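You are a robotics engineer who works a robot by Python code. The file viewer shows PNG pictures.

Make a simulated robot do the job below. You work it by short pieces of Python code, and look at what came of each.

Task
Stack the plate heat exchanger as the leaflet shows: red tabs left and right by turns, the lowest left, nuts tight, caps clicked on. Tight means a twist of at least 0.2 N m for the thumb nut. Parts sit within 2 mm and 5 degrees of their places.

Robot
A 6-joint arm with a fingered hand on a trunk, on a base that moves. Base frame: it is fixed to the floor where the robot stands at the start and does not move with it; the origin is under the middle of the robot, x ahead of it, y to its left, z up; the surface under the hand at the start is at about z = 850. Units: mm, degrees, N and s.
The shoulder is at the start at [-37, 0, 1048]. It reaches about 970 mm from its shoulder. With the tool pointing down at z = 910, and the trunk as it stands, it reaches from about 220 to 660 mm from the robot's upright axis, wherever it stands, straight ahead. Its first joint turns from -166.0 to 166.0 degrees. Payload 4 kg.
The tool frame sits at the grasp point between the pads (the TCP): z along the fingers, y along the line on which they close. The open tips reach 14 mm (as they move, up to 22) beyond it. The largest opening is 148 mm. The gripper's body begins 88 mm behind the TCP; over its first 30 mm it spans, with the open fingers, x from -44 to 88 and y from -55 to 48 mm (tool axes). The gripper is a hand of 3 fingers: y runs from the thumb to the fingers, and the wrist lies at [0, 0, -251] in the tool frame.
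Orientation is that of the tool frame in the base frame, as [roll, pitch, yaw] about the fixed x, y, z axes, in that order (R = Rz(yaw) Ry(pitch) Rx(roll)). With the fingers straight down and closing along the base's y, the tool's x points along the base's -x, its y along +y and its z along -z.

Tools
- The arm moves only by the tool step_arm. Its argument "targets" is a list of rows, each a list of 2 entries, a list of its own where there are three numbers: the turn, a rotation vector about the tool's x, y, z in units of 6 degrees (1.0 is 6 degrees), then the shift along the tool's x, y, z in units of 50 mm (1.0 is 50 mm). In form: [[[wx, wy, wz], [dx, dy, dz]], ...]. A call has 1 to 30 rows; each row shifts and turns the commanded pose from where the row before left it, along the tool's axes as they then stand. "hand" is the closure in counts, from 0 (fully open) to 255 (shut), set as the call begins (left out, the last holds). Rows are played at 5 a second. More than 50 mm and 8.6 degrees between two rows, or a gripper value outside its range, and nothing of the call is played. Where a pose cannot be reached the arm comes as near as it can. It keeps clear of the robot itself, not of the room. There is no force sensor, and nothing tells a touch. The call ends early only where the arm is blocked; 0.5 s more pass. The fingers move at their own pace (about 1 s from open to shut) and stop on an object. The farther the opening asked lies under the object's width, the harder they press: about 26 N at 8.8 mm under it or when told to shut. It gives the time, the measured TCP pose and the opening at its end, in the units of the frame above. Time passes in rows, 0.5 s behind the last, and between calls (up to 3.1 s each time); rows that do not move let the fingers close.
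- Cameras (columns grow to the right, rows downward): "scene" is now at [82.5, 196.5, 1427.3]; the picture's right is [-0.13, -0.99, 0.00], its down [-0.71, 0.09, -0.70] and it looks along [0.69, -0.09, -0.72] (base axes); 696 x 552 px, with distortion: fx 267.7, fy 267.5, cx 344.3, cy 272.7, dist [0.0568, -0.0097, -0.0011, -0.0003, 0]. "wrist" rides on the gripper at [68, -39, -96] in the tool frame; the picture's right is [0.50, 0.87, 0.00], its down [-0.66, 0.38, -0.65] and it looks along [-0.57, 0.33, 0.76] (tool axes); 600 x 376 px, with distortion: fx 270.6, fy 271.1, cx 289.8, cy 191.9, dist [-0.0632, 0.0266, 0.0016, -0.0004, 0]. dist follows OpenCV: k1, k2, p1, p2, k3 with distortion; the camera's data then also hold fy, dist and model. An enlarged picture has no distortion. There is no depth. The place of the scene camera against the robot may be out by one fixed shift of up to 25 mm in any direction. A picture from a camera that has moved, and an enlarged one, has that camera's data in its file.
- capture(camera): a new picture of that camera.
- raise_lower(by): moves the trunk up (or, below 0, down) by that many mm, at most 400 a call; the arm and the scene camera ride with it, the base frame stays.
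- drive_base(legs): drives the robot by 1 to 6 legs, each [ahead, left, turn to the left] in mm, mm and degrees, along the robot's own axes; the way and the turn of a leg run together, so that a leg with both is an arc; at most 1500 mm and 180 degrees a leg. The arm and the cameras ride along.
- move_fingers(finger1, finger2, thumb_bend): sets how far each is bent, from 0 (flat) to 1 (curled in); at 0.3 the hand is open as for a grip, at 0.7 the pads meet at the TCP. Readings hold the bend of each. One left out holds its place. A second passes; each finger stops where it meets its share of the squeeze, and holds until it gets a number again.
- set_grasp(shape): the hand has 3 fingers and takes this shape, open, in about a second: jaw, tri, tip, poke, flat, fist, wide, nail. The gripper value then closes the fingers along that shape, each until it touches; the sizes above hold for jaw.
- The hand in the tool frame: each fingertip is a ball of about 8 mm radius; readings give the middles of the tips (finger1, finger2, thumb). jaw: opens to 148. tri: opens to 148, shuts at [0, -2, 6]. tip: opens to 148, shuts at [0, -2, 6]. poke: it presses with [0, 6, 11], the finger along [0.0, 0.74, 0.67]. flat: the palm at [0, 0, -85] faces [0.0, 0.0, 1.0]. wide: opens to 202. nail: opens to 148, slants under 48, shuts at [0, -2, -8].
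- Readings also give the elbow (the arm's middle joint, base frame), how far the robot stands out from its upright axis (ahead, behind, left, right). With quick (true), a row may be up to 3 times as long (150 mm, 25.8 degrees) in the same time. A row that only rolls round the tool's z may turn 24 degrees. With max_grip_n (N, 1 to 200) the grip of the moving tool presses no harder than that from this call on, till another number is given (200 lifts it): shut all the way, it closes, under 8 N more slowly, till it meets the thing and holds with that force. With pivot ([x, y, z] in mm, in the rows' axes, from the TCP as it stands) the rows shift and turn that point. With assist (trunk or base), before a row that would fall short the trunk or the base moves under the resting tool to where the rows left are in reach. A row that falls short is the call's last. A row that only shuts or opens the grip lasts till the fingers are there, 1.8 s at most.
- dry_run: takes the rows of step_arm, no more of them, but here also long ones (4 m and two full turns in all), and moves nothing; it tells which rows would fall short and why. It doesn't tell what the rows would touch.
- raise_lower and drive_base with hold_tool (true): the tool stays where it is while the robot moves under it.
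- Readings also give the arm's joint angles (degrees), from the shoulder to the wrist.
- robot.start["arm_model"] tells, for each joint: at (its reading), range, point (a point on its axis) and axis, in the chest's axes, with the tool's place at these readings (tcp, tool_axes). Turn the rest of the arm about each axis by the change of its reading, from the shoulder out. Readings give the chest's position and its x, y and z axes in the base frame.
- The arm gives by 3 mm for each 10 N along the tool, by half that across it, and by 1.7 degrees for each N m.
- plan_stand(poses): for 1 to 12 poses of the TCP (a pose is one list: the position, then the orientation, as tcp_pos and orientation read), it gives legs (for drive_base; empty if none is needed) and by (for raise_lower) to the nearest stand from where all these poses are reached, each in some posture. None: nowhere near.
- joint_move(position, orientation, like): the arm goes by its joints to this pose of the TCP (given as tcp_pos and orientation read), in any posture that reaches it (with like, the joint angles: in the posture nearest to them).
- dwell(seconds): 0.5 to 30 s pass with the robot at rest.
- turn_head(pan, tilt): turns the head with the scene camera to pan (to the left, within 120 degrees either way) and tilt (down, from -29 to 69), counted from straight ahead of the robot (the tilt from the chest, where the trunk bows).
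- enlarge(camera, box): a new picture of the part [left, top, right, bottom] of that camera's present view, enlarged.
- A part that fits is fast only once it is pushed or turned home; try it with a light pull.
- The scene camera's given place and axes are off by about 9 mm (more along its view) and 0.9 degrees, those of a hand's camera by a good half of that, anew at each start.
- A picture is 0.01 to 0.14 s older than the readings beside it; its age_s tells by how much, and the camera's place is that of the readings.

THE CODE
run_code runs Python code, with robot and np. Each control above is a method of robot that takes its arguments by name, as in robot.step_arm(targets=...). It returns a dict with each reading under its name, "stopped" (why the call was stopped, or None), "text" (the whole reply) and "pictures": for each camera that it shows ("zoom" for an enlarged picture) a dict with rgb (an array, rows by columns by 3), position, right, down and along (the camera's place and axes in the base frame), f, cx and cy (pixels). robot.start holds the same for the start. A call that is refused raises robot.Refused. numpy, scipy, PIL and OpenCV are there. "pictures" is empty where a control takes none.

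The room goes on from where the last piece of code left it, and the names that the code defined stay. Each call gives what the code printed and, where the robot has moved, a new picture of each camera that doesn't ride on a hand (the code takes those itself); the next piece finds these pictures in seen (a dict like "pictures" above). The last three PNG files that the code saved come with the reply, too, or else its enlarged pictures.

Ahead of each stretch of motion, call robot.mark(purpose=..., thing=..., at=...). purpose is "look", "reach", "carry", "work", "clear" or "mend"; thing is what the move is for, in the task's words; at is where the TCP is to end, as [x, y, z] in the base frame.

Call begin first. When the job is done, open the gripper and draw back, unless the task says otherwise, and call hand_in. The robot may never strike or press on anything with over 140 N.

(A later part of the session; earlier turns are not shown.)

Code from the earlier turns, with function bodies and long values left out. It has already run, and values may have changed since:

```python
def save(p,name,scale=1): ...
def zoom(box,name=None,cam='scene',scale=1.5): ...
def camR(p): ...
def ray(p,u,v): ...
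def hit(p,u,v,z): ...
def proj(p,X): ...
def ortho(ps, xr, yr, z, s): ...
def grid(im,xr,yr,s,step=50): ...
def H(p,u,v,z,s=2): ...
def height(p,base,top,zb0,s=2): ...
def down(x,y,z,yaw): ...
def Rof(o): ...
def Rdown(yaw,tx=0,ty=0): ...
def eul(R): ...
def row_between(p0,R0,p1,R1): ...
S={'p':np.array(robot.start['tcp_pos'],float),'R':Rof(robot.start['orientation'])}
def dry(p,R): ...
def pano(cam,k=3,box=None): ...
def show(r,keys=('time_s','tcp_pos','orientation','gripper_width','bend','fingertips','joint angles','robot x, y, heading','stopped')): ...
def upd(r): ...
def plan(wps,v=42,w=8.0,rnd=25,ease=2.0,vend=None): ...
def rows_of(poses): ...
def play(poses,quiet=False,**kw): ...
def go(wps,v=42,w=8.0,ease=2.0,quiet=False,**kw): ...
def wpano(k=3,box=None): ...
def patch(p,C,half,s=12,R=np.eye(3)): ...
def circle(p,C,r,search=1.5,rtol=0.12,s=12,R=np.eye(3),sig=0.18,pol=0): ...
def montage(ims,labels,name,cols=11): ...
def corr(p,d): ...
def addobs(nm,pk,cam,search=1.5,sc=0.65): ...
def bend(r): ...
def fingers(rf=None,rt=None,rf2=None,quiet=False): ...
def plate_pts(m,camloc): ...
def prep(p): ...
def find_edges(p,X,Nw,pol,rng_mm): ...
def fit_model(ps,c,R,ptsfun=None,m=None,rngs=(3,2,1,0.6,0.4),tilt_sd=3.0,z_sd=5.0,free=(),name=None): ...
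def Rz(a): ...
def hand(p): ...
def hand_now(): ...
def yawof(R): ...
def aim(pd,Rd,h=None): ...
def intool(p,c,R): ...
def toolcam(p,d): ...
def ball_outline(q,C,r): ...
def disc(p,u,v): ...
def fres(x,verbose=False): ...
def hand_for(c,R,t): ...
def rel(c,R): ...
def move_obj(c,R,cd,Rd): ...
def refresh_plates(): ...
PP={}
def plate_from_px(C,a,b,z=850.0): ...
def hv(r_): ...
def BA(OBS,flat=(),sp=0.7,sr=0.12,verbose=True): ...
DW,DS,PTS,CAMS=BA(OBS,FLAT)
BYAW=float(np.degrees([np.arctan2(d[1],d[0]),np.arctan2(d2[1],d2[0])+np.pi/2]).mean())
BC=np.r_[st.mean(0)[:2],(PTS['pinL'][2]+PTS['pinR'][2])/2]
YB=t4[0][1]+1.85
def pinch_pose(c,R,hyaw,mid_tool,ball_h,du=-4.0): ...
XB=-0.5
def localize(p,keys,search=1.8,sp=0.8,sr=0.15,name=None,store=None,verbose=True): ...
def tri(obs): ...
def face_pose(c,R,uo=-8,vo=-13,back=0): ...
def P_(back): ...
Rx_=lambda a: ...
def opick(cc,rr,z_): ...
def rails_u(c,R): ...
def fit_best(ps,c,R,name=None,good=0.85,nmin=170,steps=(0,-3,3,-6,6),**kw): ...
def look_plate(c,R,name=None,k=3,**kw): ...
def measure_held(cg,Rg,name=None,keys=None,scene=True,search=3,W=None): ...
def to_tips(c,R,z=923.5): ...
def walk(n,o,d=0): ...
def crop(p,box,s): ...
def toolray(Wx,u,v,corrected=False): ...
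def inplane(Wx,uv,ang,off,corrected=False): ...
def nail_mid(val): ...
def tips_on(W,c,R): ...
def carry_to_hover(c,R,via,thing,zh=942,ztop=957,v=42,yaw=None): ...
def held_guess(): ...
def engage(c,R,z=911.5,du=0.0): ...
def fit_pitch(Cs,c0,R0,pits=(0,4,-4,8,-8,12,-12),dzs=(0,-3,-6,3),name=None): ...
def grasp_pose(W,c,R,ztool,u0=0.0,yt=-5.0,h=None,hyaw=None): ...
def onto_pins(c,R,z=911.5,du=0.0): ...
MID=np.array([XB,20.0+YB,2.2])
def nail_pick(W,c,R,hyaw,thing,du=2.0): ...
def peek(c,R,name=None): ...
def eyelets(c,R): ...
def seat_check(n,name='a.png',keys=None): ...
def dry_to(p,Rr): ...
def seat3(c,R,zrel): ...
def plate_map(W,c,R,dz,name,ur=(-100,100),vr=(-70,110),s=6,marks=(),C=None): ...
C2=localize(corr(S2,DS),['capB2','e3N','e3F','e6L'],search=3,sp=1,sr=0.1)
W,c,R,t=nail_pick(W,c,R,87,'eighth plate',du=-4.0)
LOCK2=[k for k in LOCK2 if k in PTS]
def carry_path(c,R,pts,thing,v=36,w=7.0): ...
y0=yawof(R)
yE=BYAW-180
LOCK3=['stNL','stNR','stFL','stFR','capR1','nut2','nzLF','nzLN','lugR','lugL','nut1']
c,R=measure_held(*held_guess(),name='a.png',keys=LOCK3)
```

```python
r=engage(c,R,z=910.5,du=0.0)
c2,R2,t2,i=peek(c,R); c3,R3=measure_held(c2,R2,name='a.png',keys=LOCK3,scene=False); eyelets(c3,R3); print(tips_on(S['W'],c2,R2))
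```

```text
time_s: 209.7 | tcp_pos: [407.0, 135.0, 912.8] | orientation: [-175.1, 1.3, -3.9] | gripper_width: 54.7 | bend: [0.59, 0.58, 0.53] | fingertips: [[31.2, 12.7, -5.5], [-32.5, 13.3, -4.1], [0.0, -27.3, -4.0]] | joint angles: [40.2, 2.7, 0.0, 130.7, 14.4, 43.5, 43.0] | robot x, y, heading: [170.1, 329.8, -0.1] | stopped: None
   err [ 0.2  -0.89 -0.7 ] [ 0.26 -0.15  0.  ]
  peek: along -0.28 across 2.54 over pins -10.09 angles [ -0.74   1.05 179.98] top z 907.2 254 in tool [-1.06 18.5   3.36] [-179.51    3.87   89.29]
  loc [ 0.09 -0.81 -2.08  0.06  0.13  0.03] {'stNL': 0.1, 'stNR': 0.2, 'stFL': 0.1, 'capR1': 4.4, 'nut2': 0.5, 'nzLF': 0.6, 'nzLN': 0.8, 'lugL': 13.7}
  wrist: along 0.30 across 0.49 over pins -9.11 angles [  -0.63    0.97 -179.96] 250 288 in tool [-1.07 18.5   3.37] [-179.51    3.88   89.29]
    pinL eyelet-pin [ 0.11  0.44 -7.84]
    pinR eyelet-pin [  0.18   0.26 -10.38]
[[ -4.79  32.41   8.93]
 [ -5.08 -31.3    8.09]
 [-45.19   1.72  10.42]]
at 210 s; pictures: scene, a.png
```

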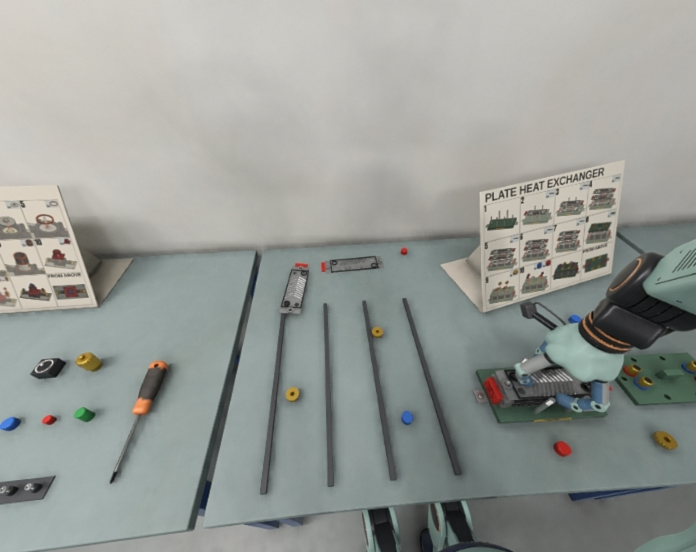

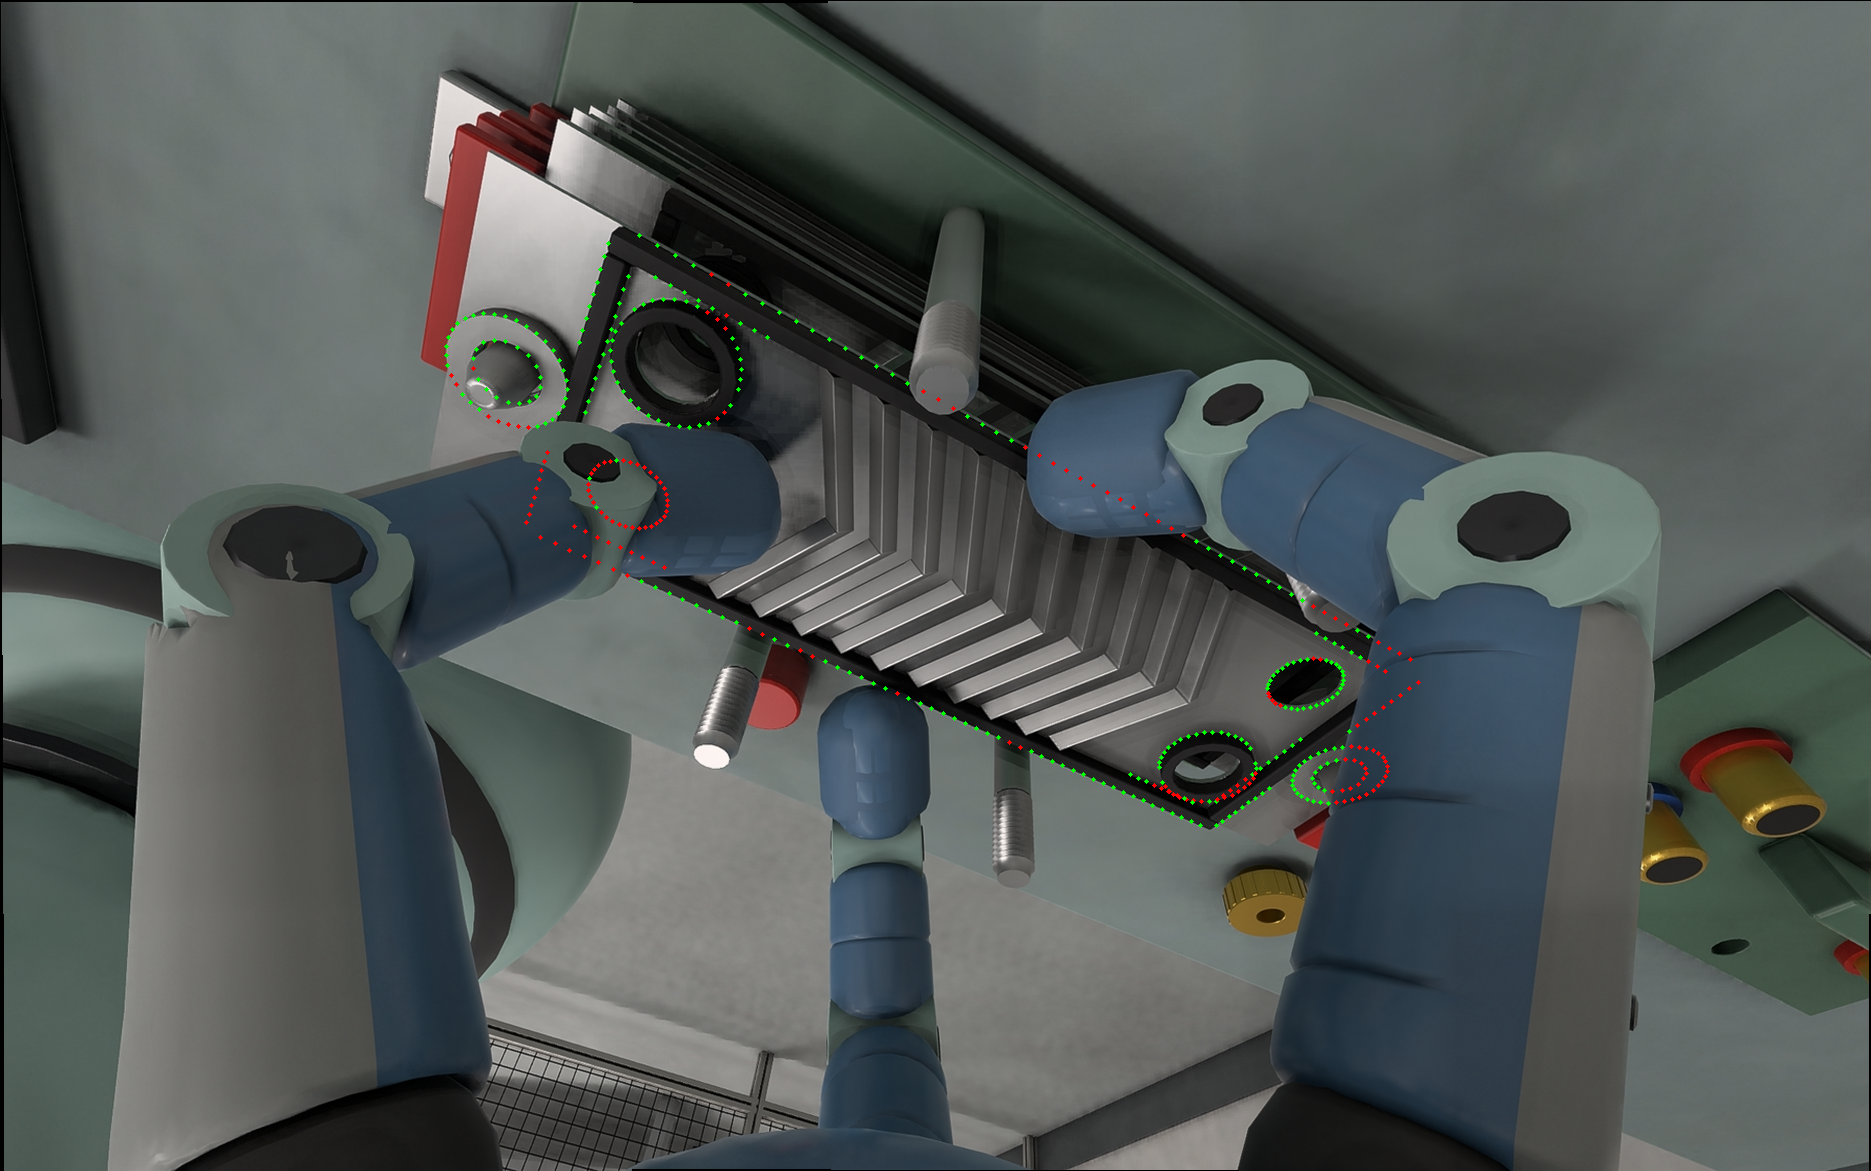

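```python
p0=S['p'].copy(); R0=S['R']
r=go([(p0+[0,0,-7],R0,6)],ease=1.0,quiet=True)
robot.mark(purpose='clear',thing='eighth plate',at=[407,135,960])
r=play([(S['p'].copy(),S['R'])]*2,hand=140)
print(seat_check(8,'a.png',LOCK3))
```

```text
time_s: 212.2 | tcp_pos: [407.3, 135.9, 906.2] | orientation: [-175.2, 1.3, -3.9] | gripper_width: 67.5 | bend: [0.5, 0.53, 0.48] | fingertips: [[40.5, 21.2, 4.4], [-34.9, 21.1, 3.1], [-0.3, -41.4, 2.8]] | joint angles: [39.9, 3.4, 0.0, 131.1, 14.6, 42.3, 42.9] | robot x, y, heading: [170.1, 329.8, -0.1] | stopped: None
   err [ 0.5   0.01 -0.3 ] [ 0.16 -0.15  0.  ]
  loc [ 0.22 -1.62 -2.51  0.02  0.08  0.09] {'stNL': 0.1, 'stNR': 0.2, 'stFL': 0.2, 'capR1': 4.6, 'nut2': 0.6, 'nzLF': 0.5, 'nzLN': 0.8, 'lugL': 30.0}
  seat 8 along -0.52 across -0.83 over pins -21.84 angles [0.23 0.01 0.04] top 895.4 want 895.2 257 286
True
at 212 s; pictures: scene, a.png
```

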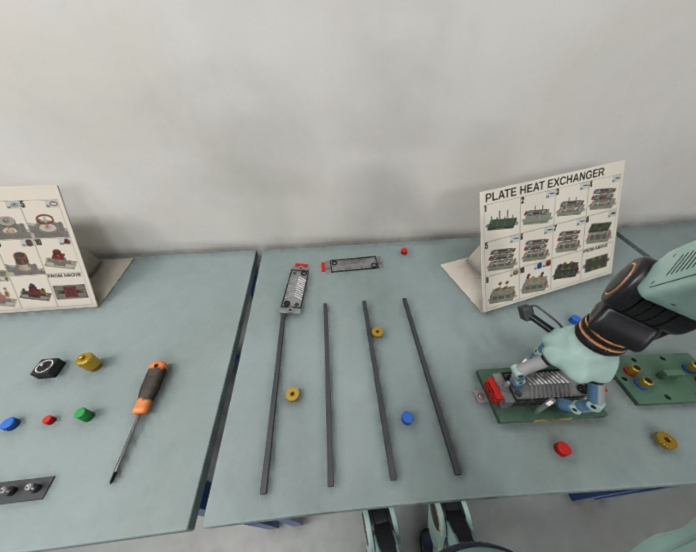

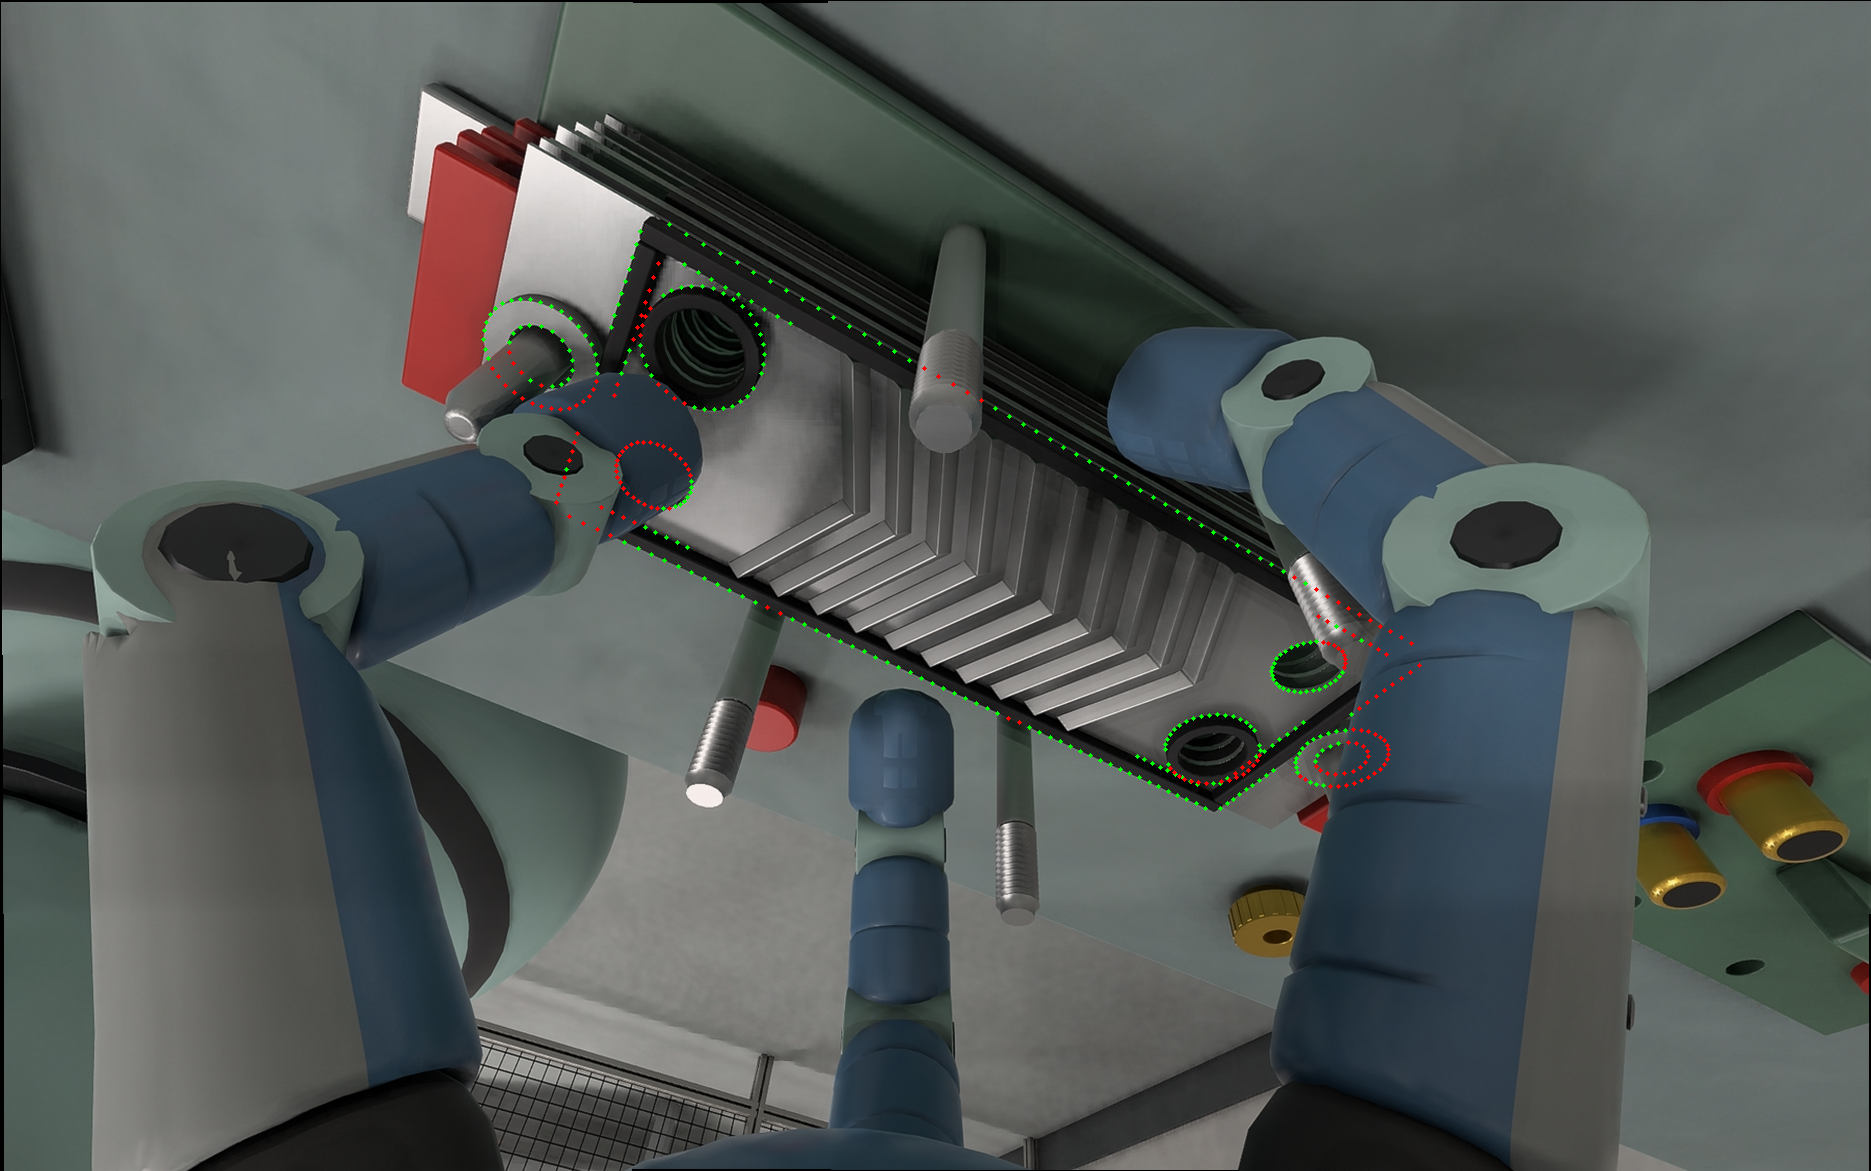

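```python
cI,RI=PP['I']; cI[2]=853.45
pd,Rd=pinch_pose(cI,RI,177,MID,9.0+18,du=-3.0); pg,Rg=aim(pd,Rd); print(pg,eul(Rg))
p0=S['p'].copy()
def Ry_(y): return Rdown(y,6)
wps=[(np.r_[p0[:2],958],S['R'],25),(np.r_[470,200,968],Ry_(40)),(np.r_[640,320,960],Ry_(110)),(pg+[-45,-10,35],Rg@Rz(10)),(pg,Rg,18)]
ps=plan(wps,ease=1.6,w=8.2); print(len(ps),robot.dry_run(targets=rows_of(ps)[:30])['text'])
print(np.array([np.r_[p,yawof(q)] for p,q in ps]).round())
for dz in(-25,0,15,30): print(dz,dry_to(pg+[0,0,dz],Rg)[:120] if False else robot.dry_run(targets=rows_of([(pg*[1,1,0]+[-200,0,960],Ry_(87)),(pg+[0,0,dz],Rg)]))['text'][:150])
```

```text
[833.61 396.95 882.65] [-174.16   -0.02  179.41]
29 every row is in reach
fingertips at the last pose, as now bent (base frame): [[794.0, 417.0, 877.0], [869.0, 416.0, 878.0], [834.0, 355.0, 884.0]]
[[407. 136. 914.  -4.]
 [407. 136. 935.  -4.]
 [409. 139. 954.  -2.]
 [419. 148. 960.   4.]
 [430. 160. 962.  12.]
 [441. 171. 963.  20.]
 [453. 183. 965.  28.]
 [465. 194. 967.  36.]
 [480. 207. 967.  44.]
 [499. 220. 967.  52.]
 [518. 234. 966.  60.]
 [537. 248. 965.  68.]
 [556. 261. 964.  76.]
 [576. 275. 963.  83.]
 [595. 288. 962.  91.]
 [614. 302. 961.  99.]
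 [633. 315. 960. 107.]
 [653. 326. 956. 115.]
 [673. 335. 951. 123.]
 [692. 344. 945. 131.]
 [712. 353. 939. 139.]
 [732. 362. 934. 147.]
 [752. 370. 928. 155.]
 [771. 379. 923. 163.]
 [790. 387. 915. 169.]
 [804. 390. 906. 173.]
 [818. 393. 895. 176.]
 [829. 396. 886. 178.]
 [834. 397. 883. 179.]]
-25 every row is in reach
fingertips at the last pose, as now bent (base frame): [[794.0, 417.0, 852.0], [869.0, 417.0, 852.0], [834.0, 355.0, 859.0]]
0 every row is in reach
fingertips at the last pose, as now bent (base frame): [[794.0, 417.0, 876.0], [869.0, 417.0, 877.0], [834.0, 355.0, 884.0]]
15 every row is in reach
fingertips at the last pose, as now bent (base frame): [[794.0, 417.0, 892.0], [869.0, 417.0, 893.0], [834.0, 355.0, 899.0]]
30 every row is in reach
fingertips at the last pose, as now bent (base frame): [[794.0, 417.0, 907.0], [869.0, 417.0, 907.0], [834.0, 355.0, 914.0]]
at 212 s; pictures: scene
```

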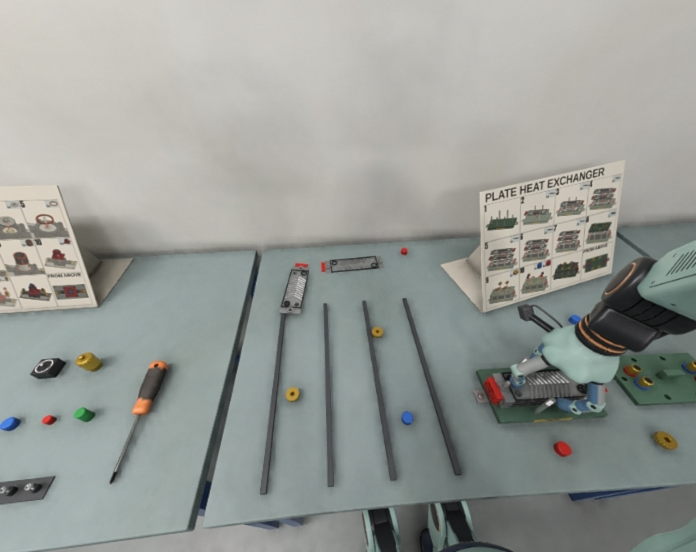

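```python
print('back edge',hit(C2,110,60,850),hit(C2,600,33,850),hit(C2,1000,10,850))
robot.mark(purpose='reach',thing='ninth plate',at=[834,397,862])
r=play(ps,max_grip_n=200)
W,c,R,t=look_plate(cI,RI,'a.png'); print(tips_on(W,c,R))
```

```text
back edge [946.32 703.8  850.  ] [929.74 433.34 850.  ] [916.7  206.94 850.  ]
time_s: 218.3 | tcp_pos: [833.9, 395.9, 881.7] | orientation: [-174.3, 0.0, 179.3] | gripper_width: 67.0 | bend: [0.53, 0.53, 0.48] | fingertips: [[36.2, 20.6, 3.1], [-34.9, 21.1, 3.1], [-0.3, -41.4, 2.8]] | joint angles: [-7.9, 57.4, 0.0, 32.7, -7.2, 80.6, -80.5] | robot x, y, heading: [170.1, 329.8, -0.1] | stopped: None
   err [ 0.29 -1.05 -0.95] [-0.14 -0.01  0.11]
  plate [835.58 420.25 852.68] [-0.21 -0.08 89.76] 358 364 in tool [-2.84 27.81 26.94] [179.83   5.91  89.72] hand-cmd [-1.13 -1.61 -0.34]
[[ -4.53  39.01  24.56]
 [ -4.38 -32.09  24.33]
 [-66.34   2.79  31.15]]
at 218 s; pictures: scene, a.png
```

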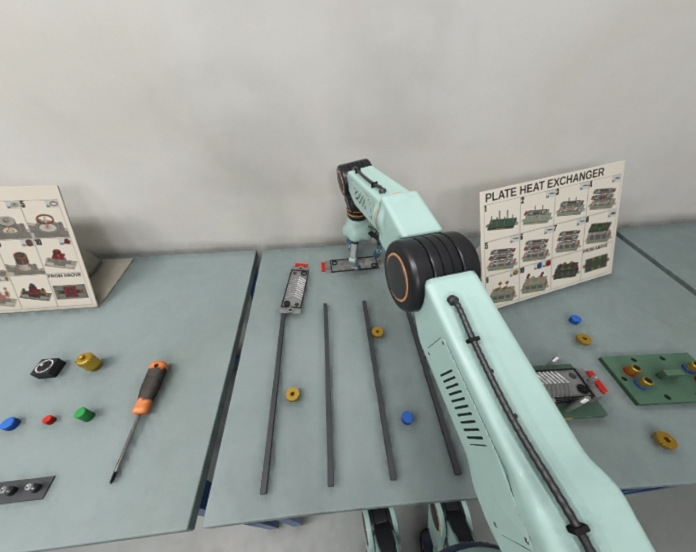

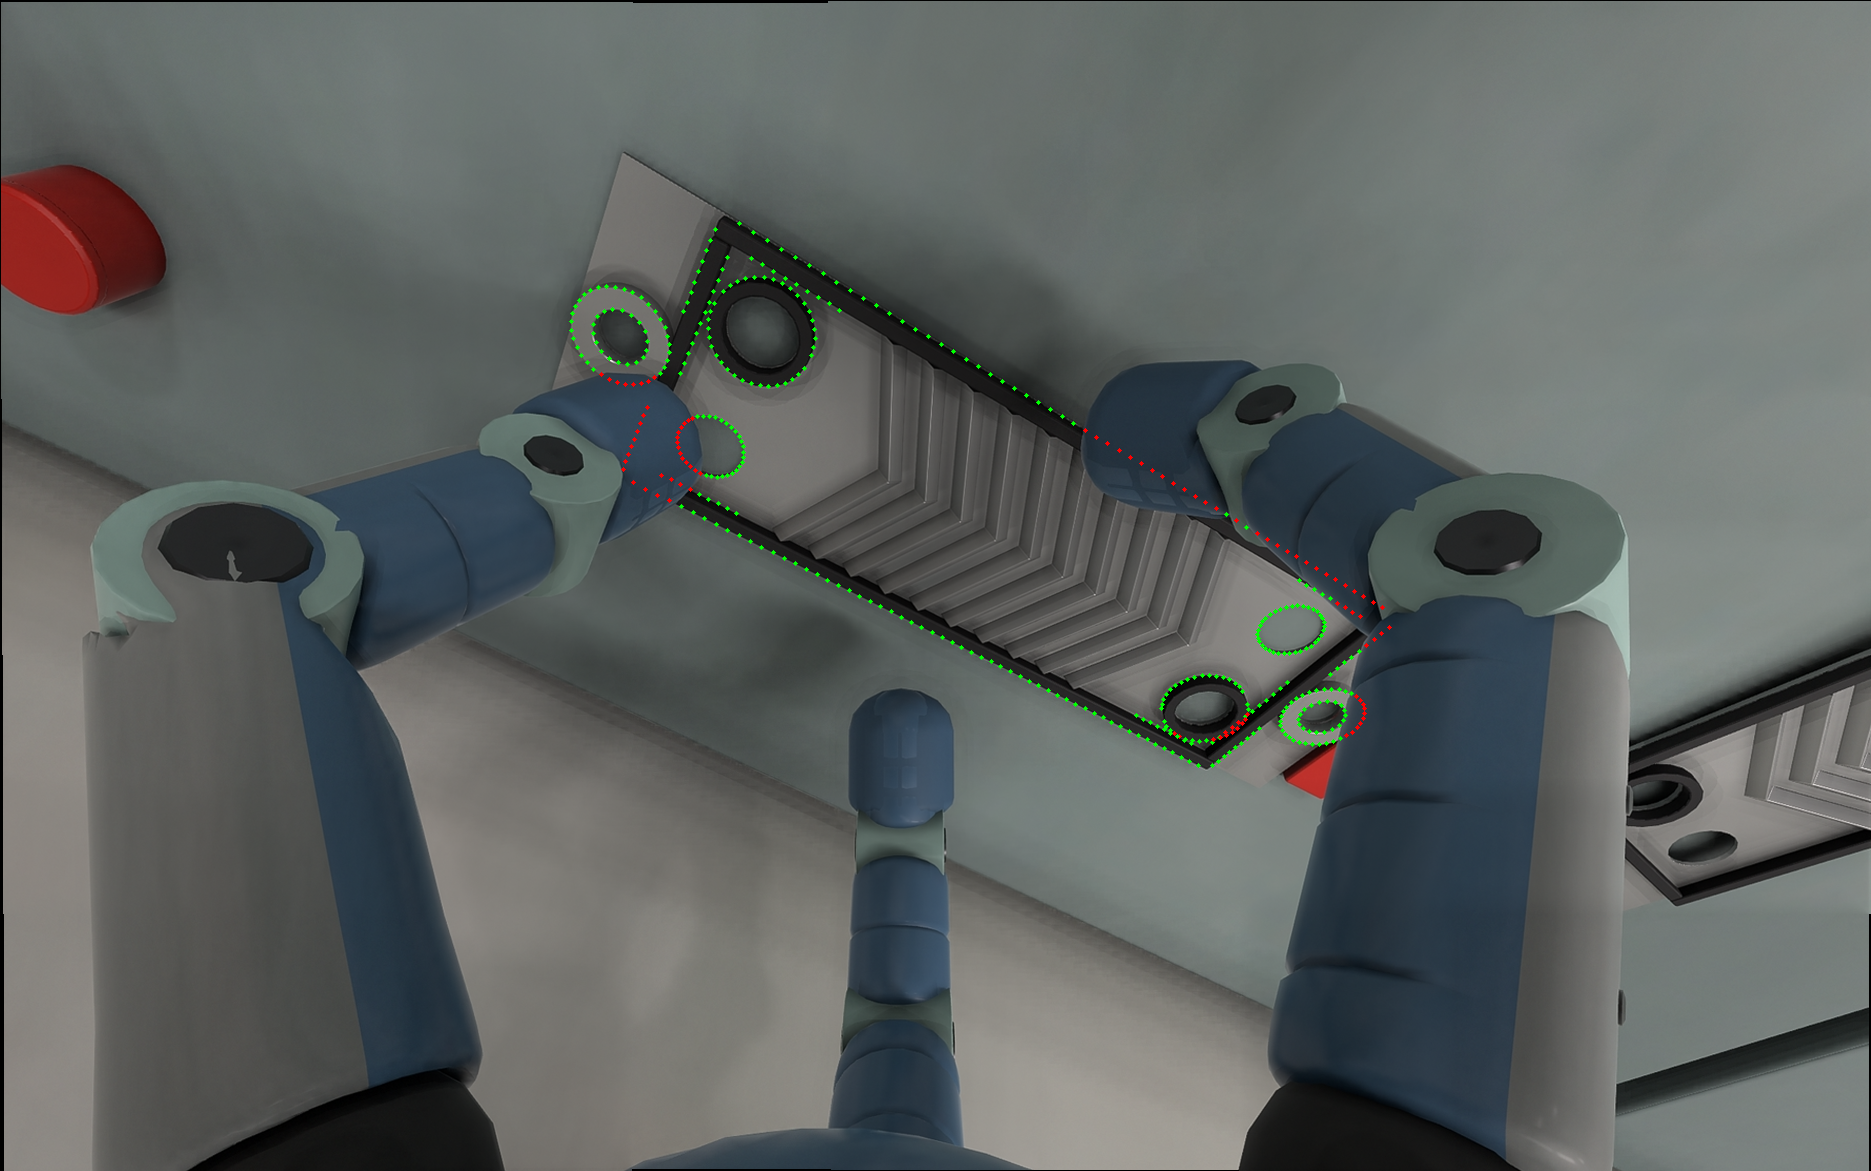

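```python
WI=W
def nail_pick(W,c,R,hyaw,thing,du=2.0,mid=MID,low=3.0):
    pd,Rd=pinch_pose(c,R,hyaw,mid,10.3-4.0,du=du); pg,Rg=aim(pd,Rd,hand(W)); print(pg-S['p'])
    go([(pg+[0,0,9],Rg,10),(pg,Rg,4)],ease=1.2,quiet=True)
    W,c,R,t=look_plate(c,R); T=tips_on(W,c,R); print(T)
    assert T[:2,2].max()<8 and abs(T[:2,1]).min()>31
    p0=S['p'].copy(); R0=S['R']
    play([(p0+[0,0,-z_*low/3],R0) for z_ in(1,2,3,3,3)],hand=170,max_grip_n=12)
    W,c,R,t=look_plate(c,R); T=tips_on(W,c,R); print(T)
    assert T[:2,2].max()<8.5 and abs(T[0,1]-T[1,1])>60
    robot.mark(purpose='carry',thing=thing,at=[407,100,905])
    go([(S['p']+[0,0,15],S['R'],6)],ease=1.0)
    W,c,R,t=look_plate(c+[0,0,14],R,'a.png',tilt_sd=8); print(tips_on(W,c,R)); S['t']=t
    return W,c,R,t
MID2=np.array([XB,20.8+YB,3.0])
W,c,R,t=nail_pick(W,c,R,177,'ninth plate',du=-3.0,mid=MID2,low=4.5)
```

```text
[  2.5    1.21 -21.58]
  plate [835.41 420.58 852.99] [-0.28 -0.11 89.35] 310 315 in tool [ 0.85 23.26  8.59] [-180.      5.72   90.44] hand-cmd [0.01 0.11 2.75]
[[ -2.37  35.33   5.76]
 [ -1.55 -37.16   5.38]
 [-63.75  -1.64  12.21]]
time_s: 221.1 | tcp_pos: [836.6, 398.9, 857.1] | orientation: [-174.3, 0.0, 179.7] | gripper_width: 54.7 | bend: [0.57, 0.58, 0.5] | fingertips: [[31.6, 16.6, -2.9], [-31.4, 14.7, -4.4], [0.7, -31.9, -2.3]] | joint angles: [-8.0, 59.5, 0.0, 32.4, -7.2, 78.8, -80.6] | robot x, y, heading: [170.1, 329.8, -0.1] | stopped: None
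   err [0.49 0.74 0.54] [-0.32 -0.09 -0.  ]
  plate [835.69 417.51 853.78] [-0.5  -0.14 89.27] 300 312 in tool [-0.31 19.68  2.16] [179.63   5.73  90.47] hand-cmd [-0.83 -0.02  1.28]
[[ -2.82  31.85   5.58]
 [ -4.05 -31.17   6.8 ]
 [-50.88   0.53   9.59]]
time_s: 222.4 | tcp_pos: [836.5, 398.8, 870.5] | orientation: [-174.2, 0.1, 179.7] | gripper_width: 50.1 | bend: [0.58, 0.57, 0.49] | fingertips: [[31.6, 15.8, -7.4], [-32.7, 15.6, -6.5], [0.4, -32.0, -8.1]] | joint angles: [-8.0, 59.1, 0.0, 31.0, -7.3, 80.4, -80.8] | robot x, y, heading: [170.1, 329.8, -0.1] | stopped: None
   err [ 0.39  0.64 -1.06] [-0.22 -0.19  0.01]
  plate [838.2  415.76 868.09] [ 1.26  1.98 89.61] 291 315 in tool [-1.43 19.18 -0.22] [-178.49    3.83   90.2 ] hand-cmd [ 0.59 -1.51 -1.76]
[[ -3.01  33.2    6.52]
 [ -3.05 -31.1    7.32]
 [-50.55   1.95  11.23]]
at 222 s; pictures: scene, a.png
```

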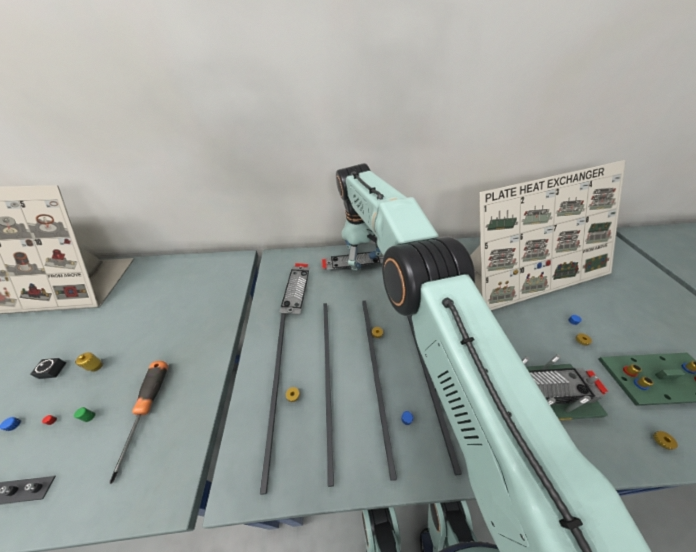

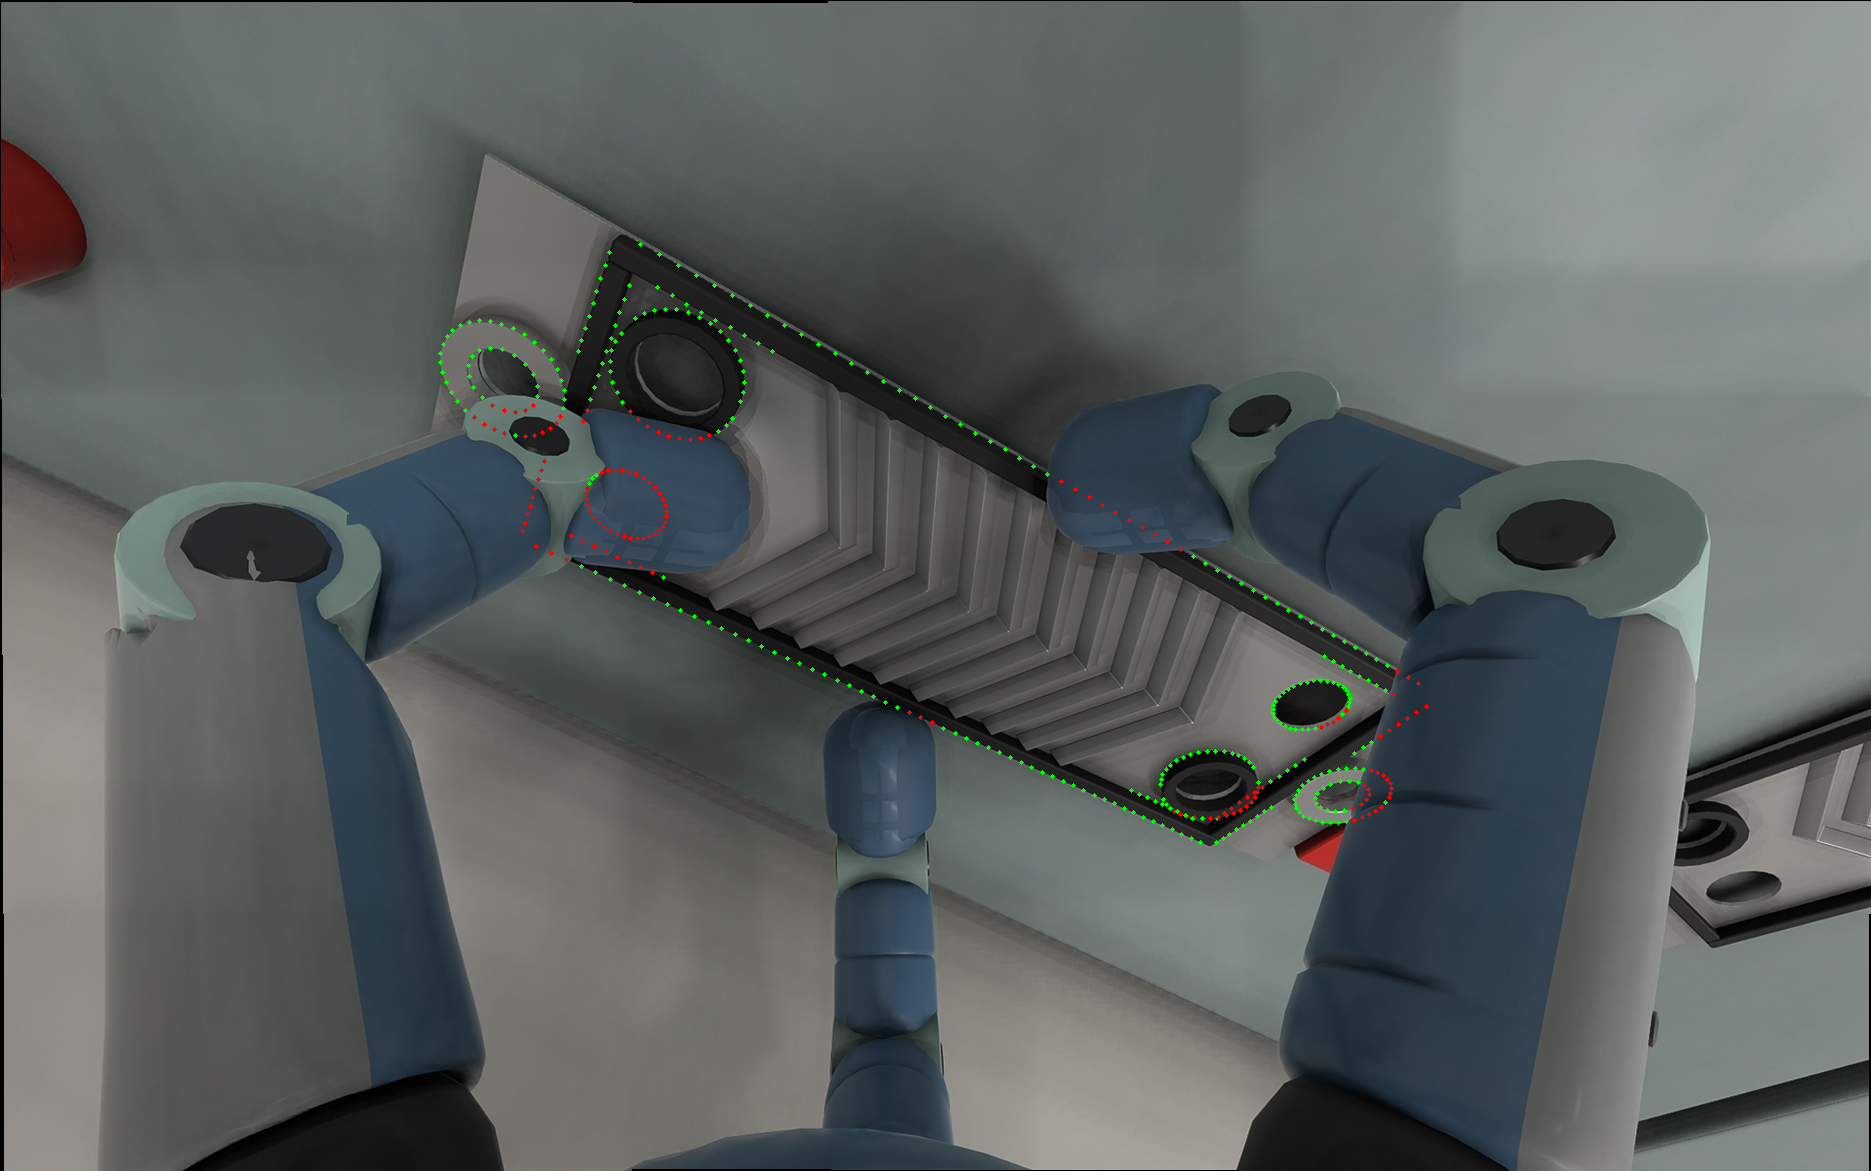

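```python
p0=S['p'].copy(); R0=S['R']
r=go([(p0+[-40,-8,6],R0,12)],ease=1.5,hand=181,max_grip_n=14)
cg,Rg_=held_guess(); W,c,R,t=look_plate(cg,Rg_,'a.png',tilt_sd=8); print(tips_on(W,c,R)); S['t']=t
```

```text
time_s: 223.9 | tcp_pos: [798.0, 390.2, 877.5] | orientation: [-174.2, 0.1, 179.7] | gripper_width: 50.4 | bend: [0.58, 0.57, 0.51] | fingertips: [[31.6, 15.8, -7.4], [-32.1, 17.0, -6.0], [0.7, -29.1, -8.1]] | joint angles: [-7.8, 47.0, 0.0, 54.4, -7.7, 69.2, -79.5] | robot x, y, heading: [170.1, 329.8, -0.1] | stopped: None
   err [ 1.89  0.04 -0.06] [-0.22 -0.19  0.01]
  ** weak fit 138 201
  plate [796.48 410.31 876.07] [ 0.09  4.97 90.92] 132 200 in tool [ 1.84 19.87 -0.35] [-179.86    0.84   88.82] hand-cmd [2.11 0.33 0.18]
[[ -3.36  29.86   7.02]
 [ -3.49 -33.86   5.78]
 [-48.87  -0.1    8.46]]
at 224 s; pictures: scene, a.png
```

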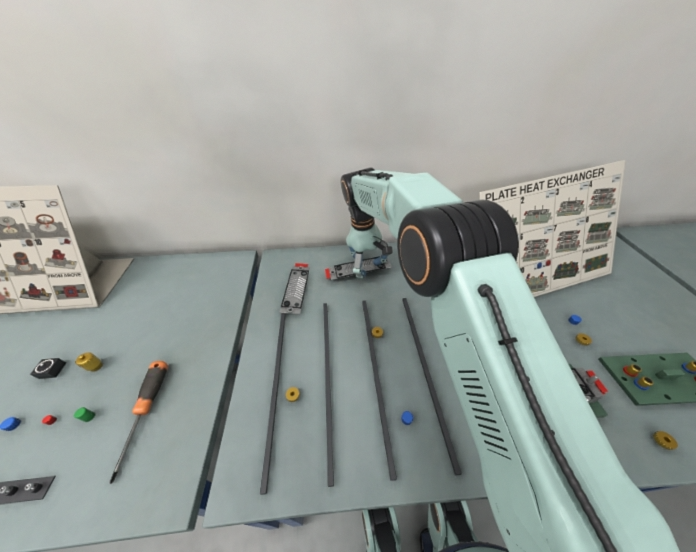

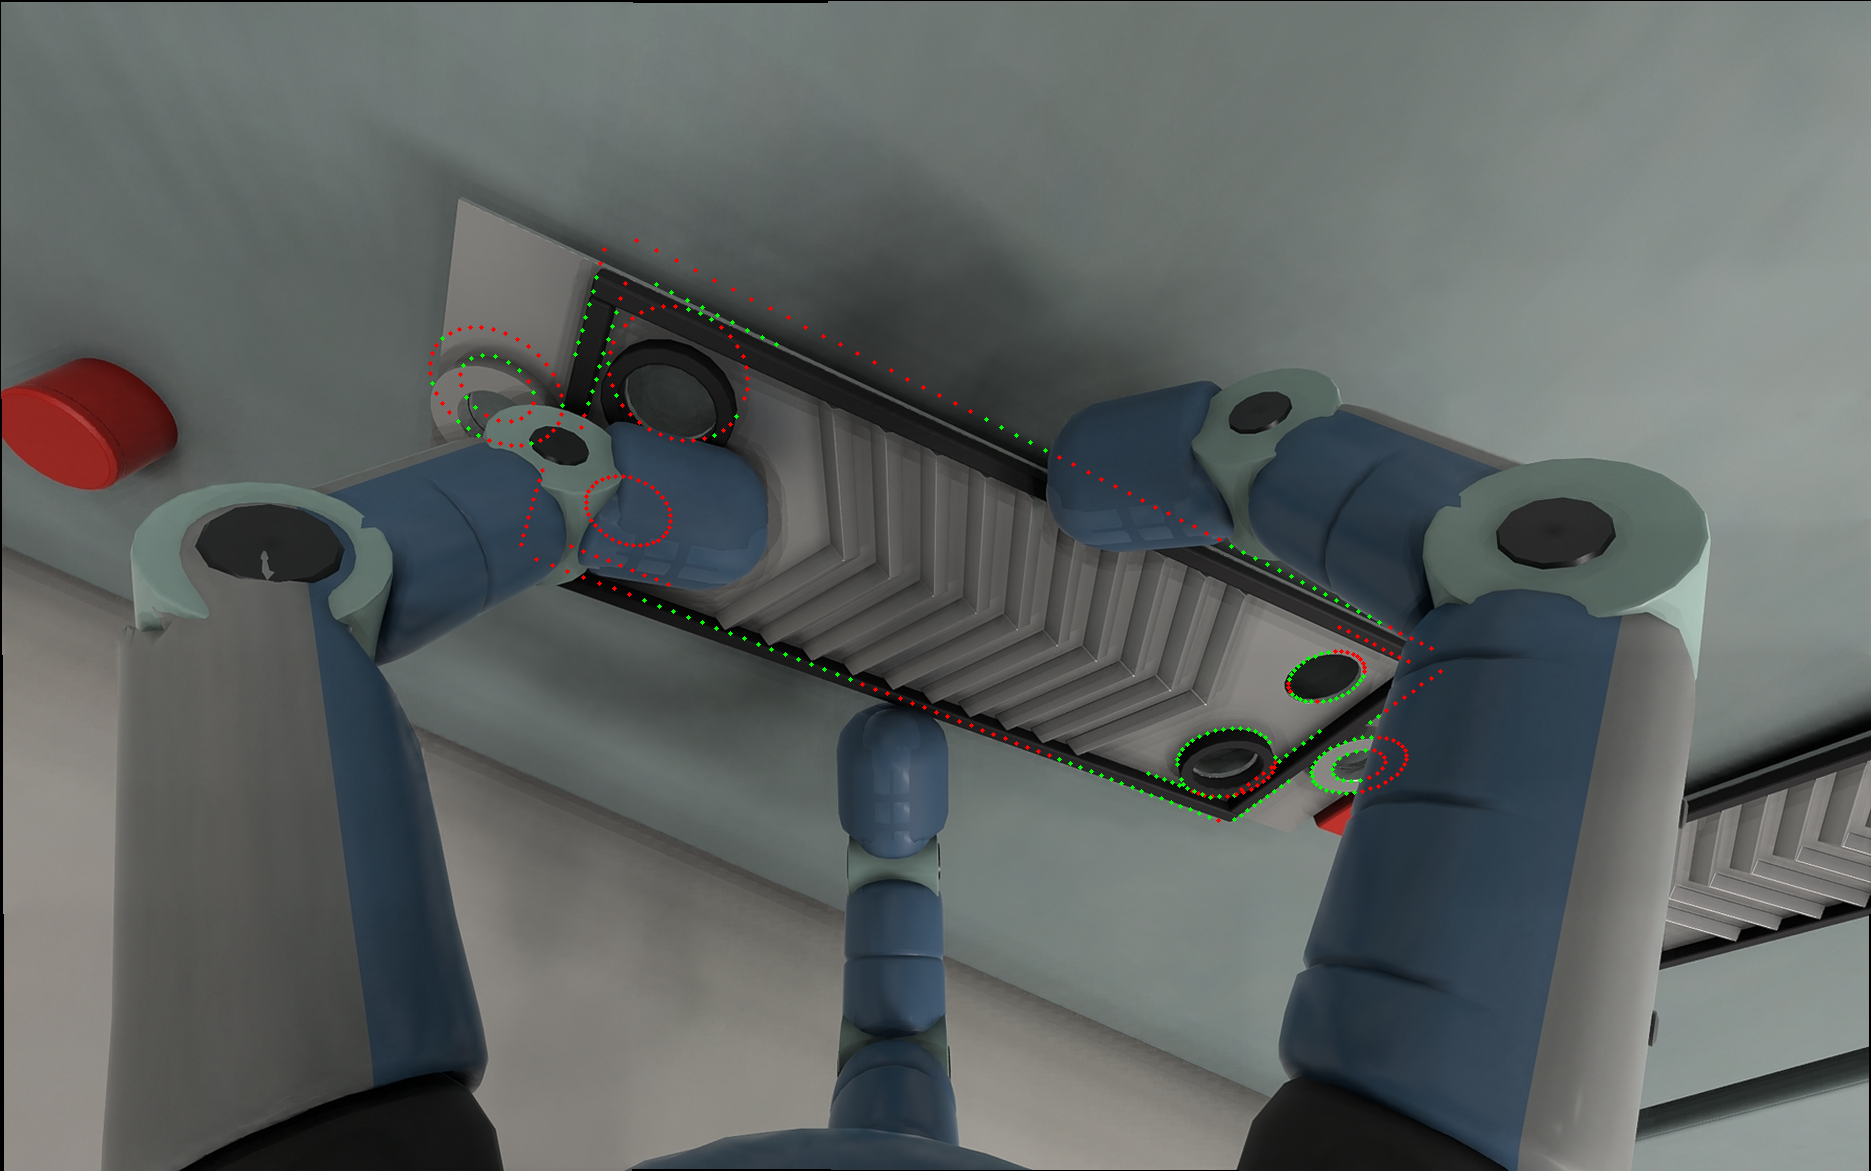

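```python
c,R,i=fit_pitch([corr(W,DW)],cg,Rz(89.6),pits=(8,6,10,12),dzs=(0,-2.5,2.5),name='a.png'); t=intool(W,c,R); S['t']=t
print(c,eul(R),i['inl'],i['n'],t[0],eul(t[1])); print(tips_on(W,c,R))
```

```text
[799.23 410.85 875.62] [ 1.69  5.05 92.77] 277 307 [-0.91 20.47  0.05] [-178.45    0.76   86.97]
[[ -2.85  32.9    6.6 ]
 [ -5.03 -30.79   6.96]
 [-49.31   4.46   8.69]]
at 224 s; pictures: a.png
```

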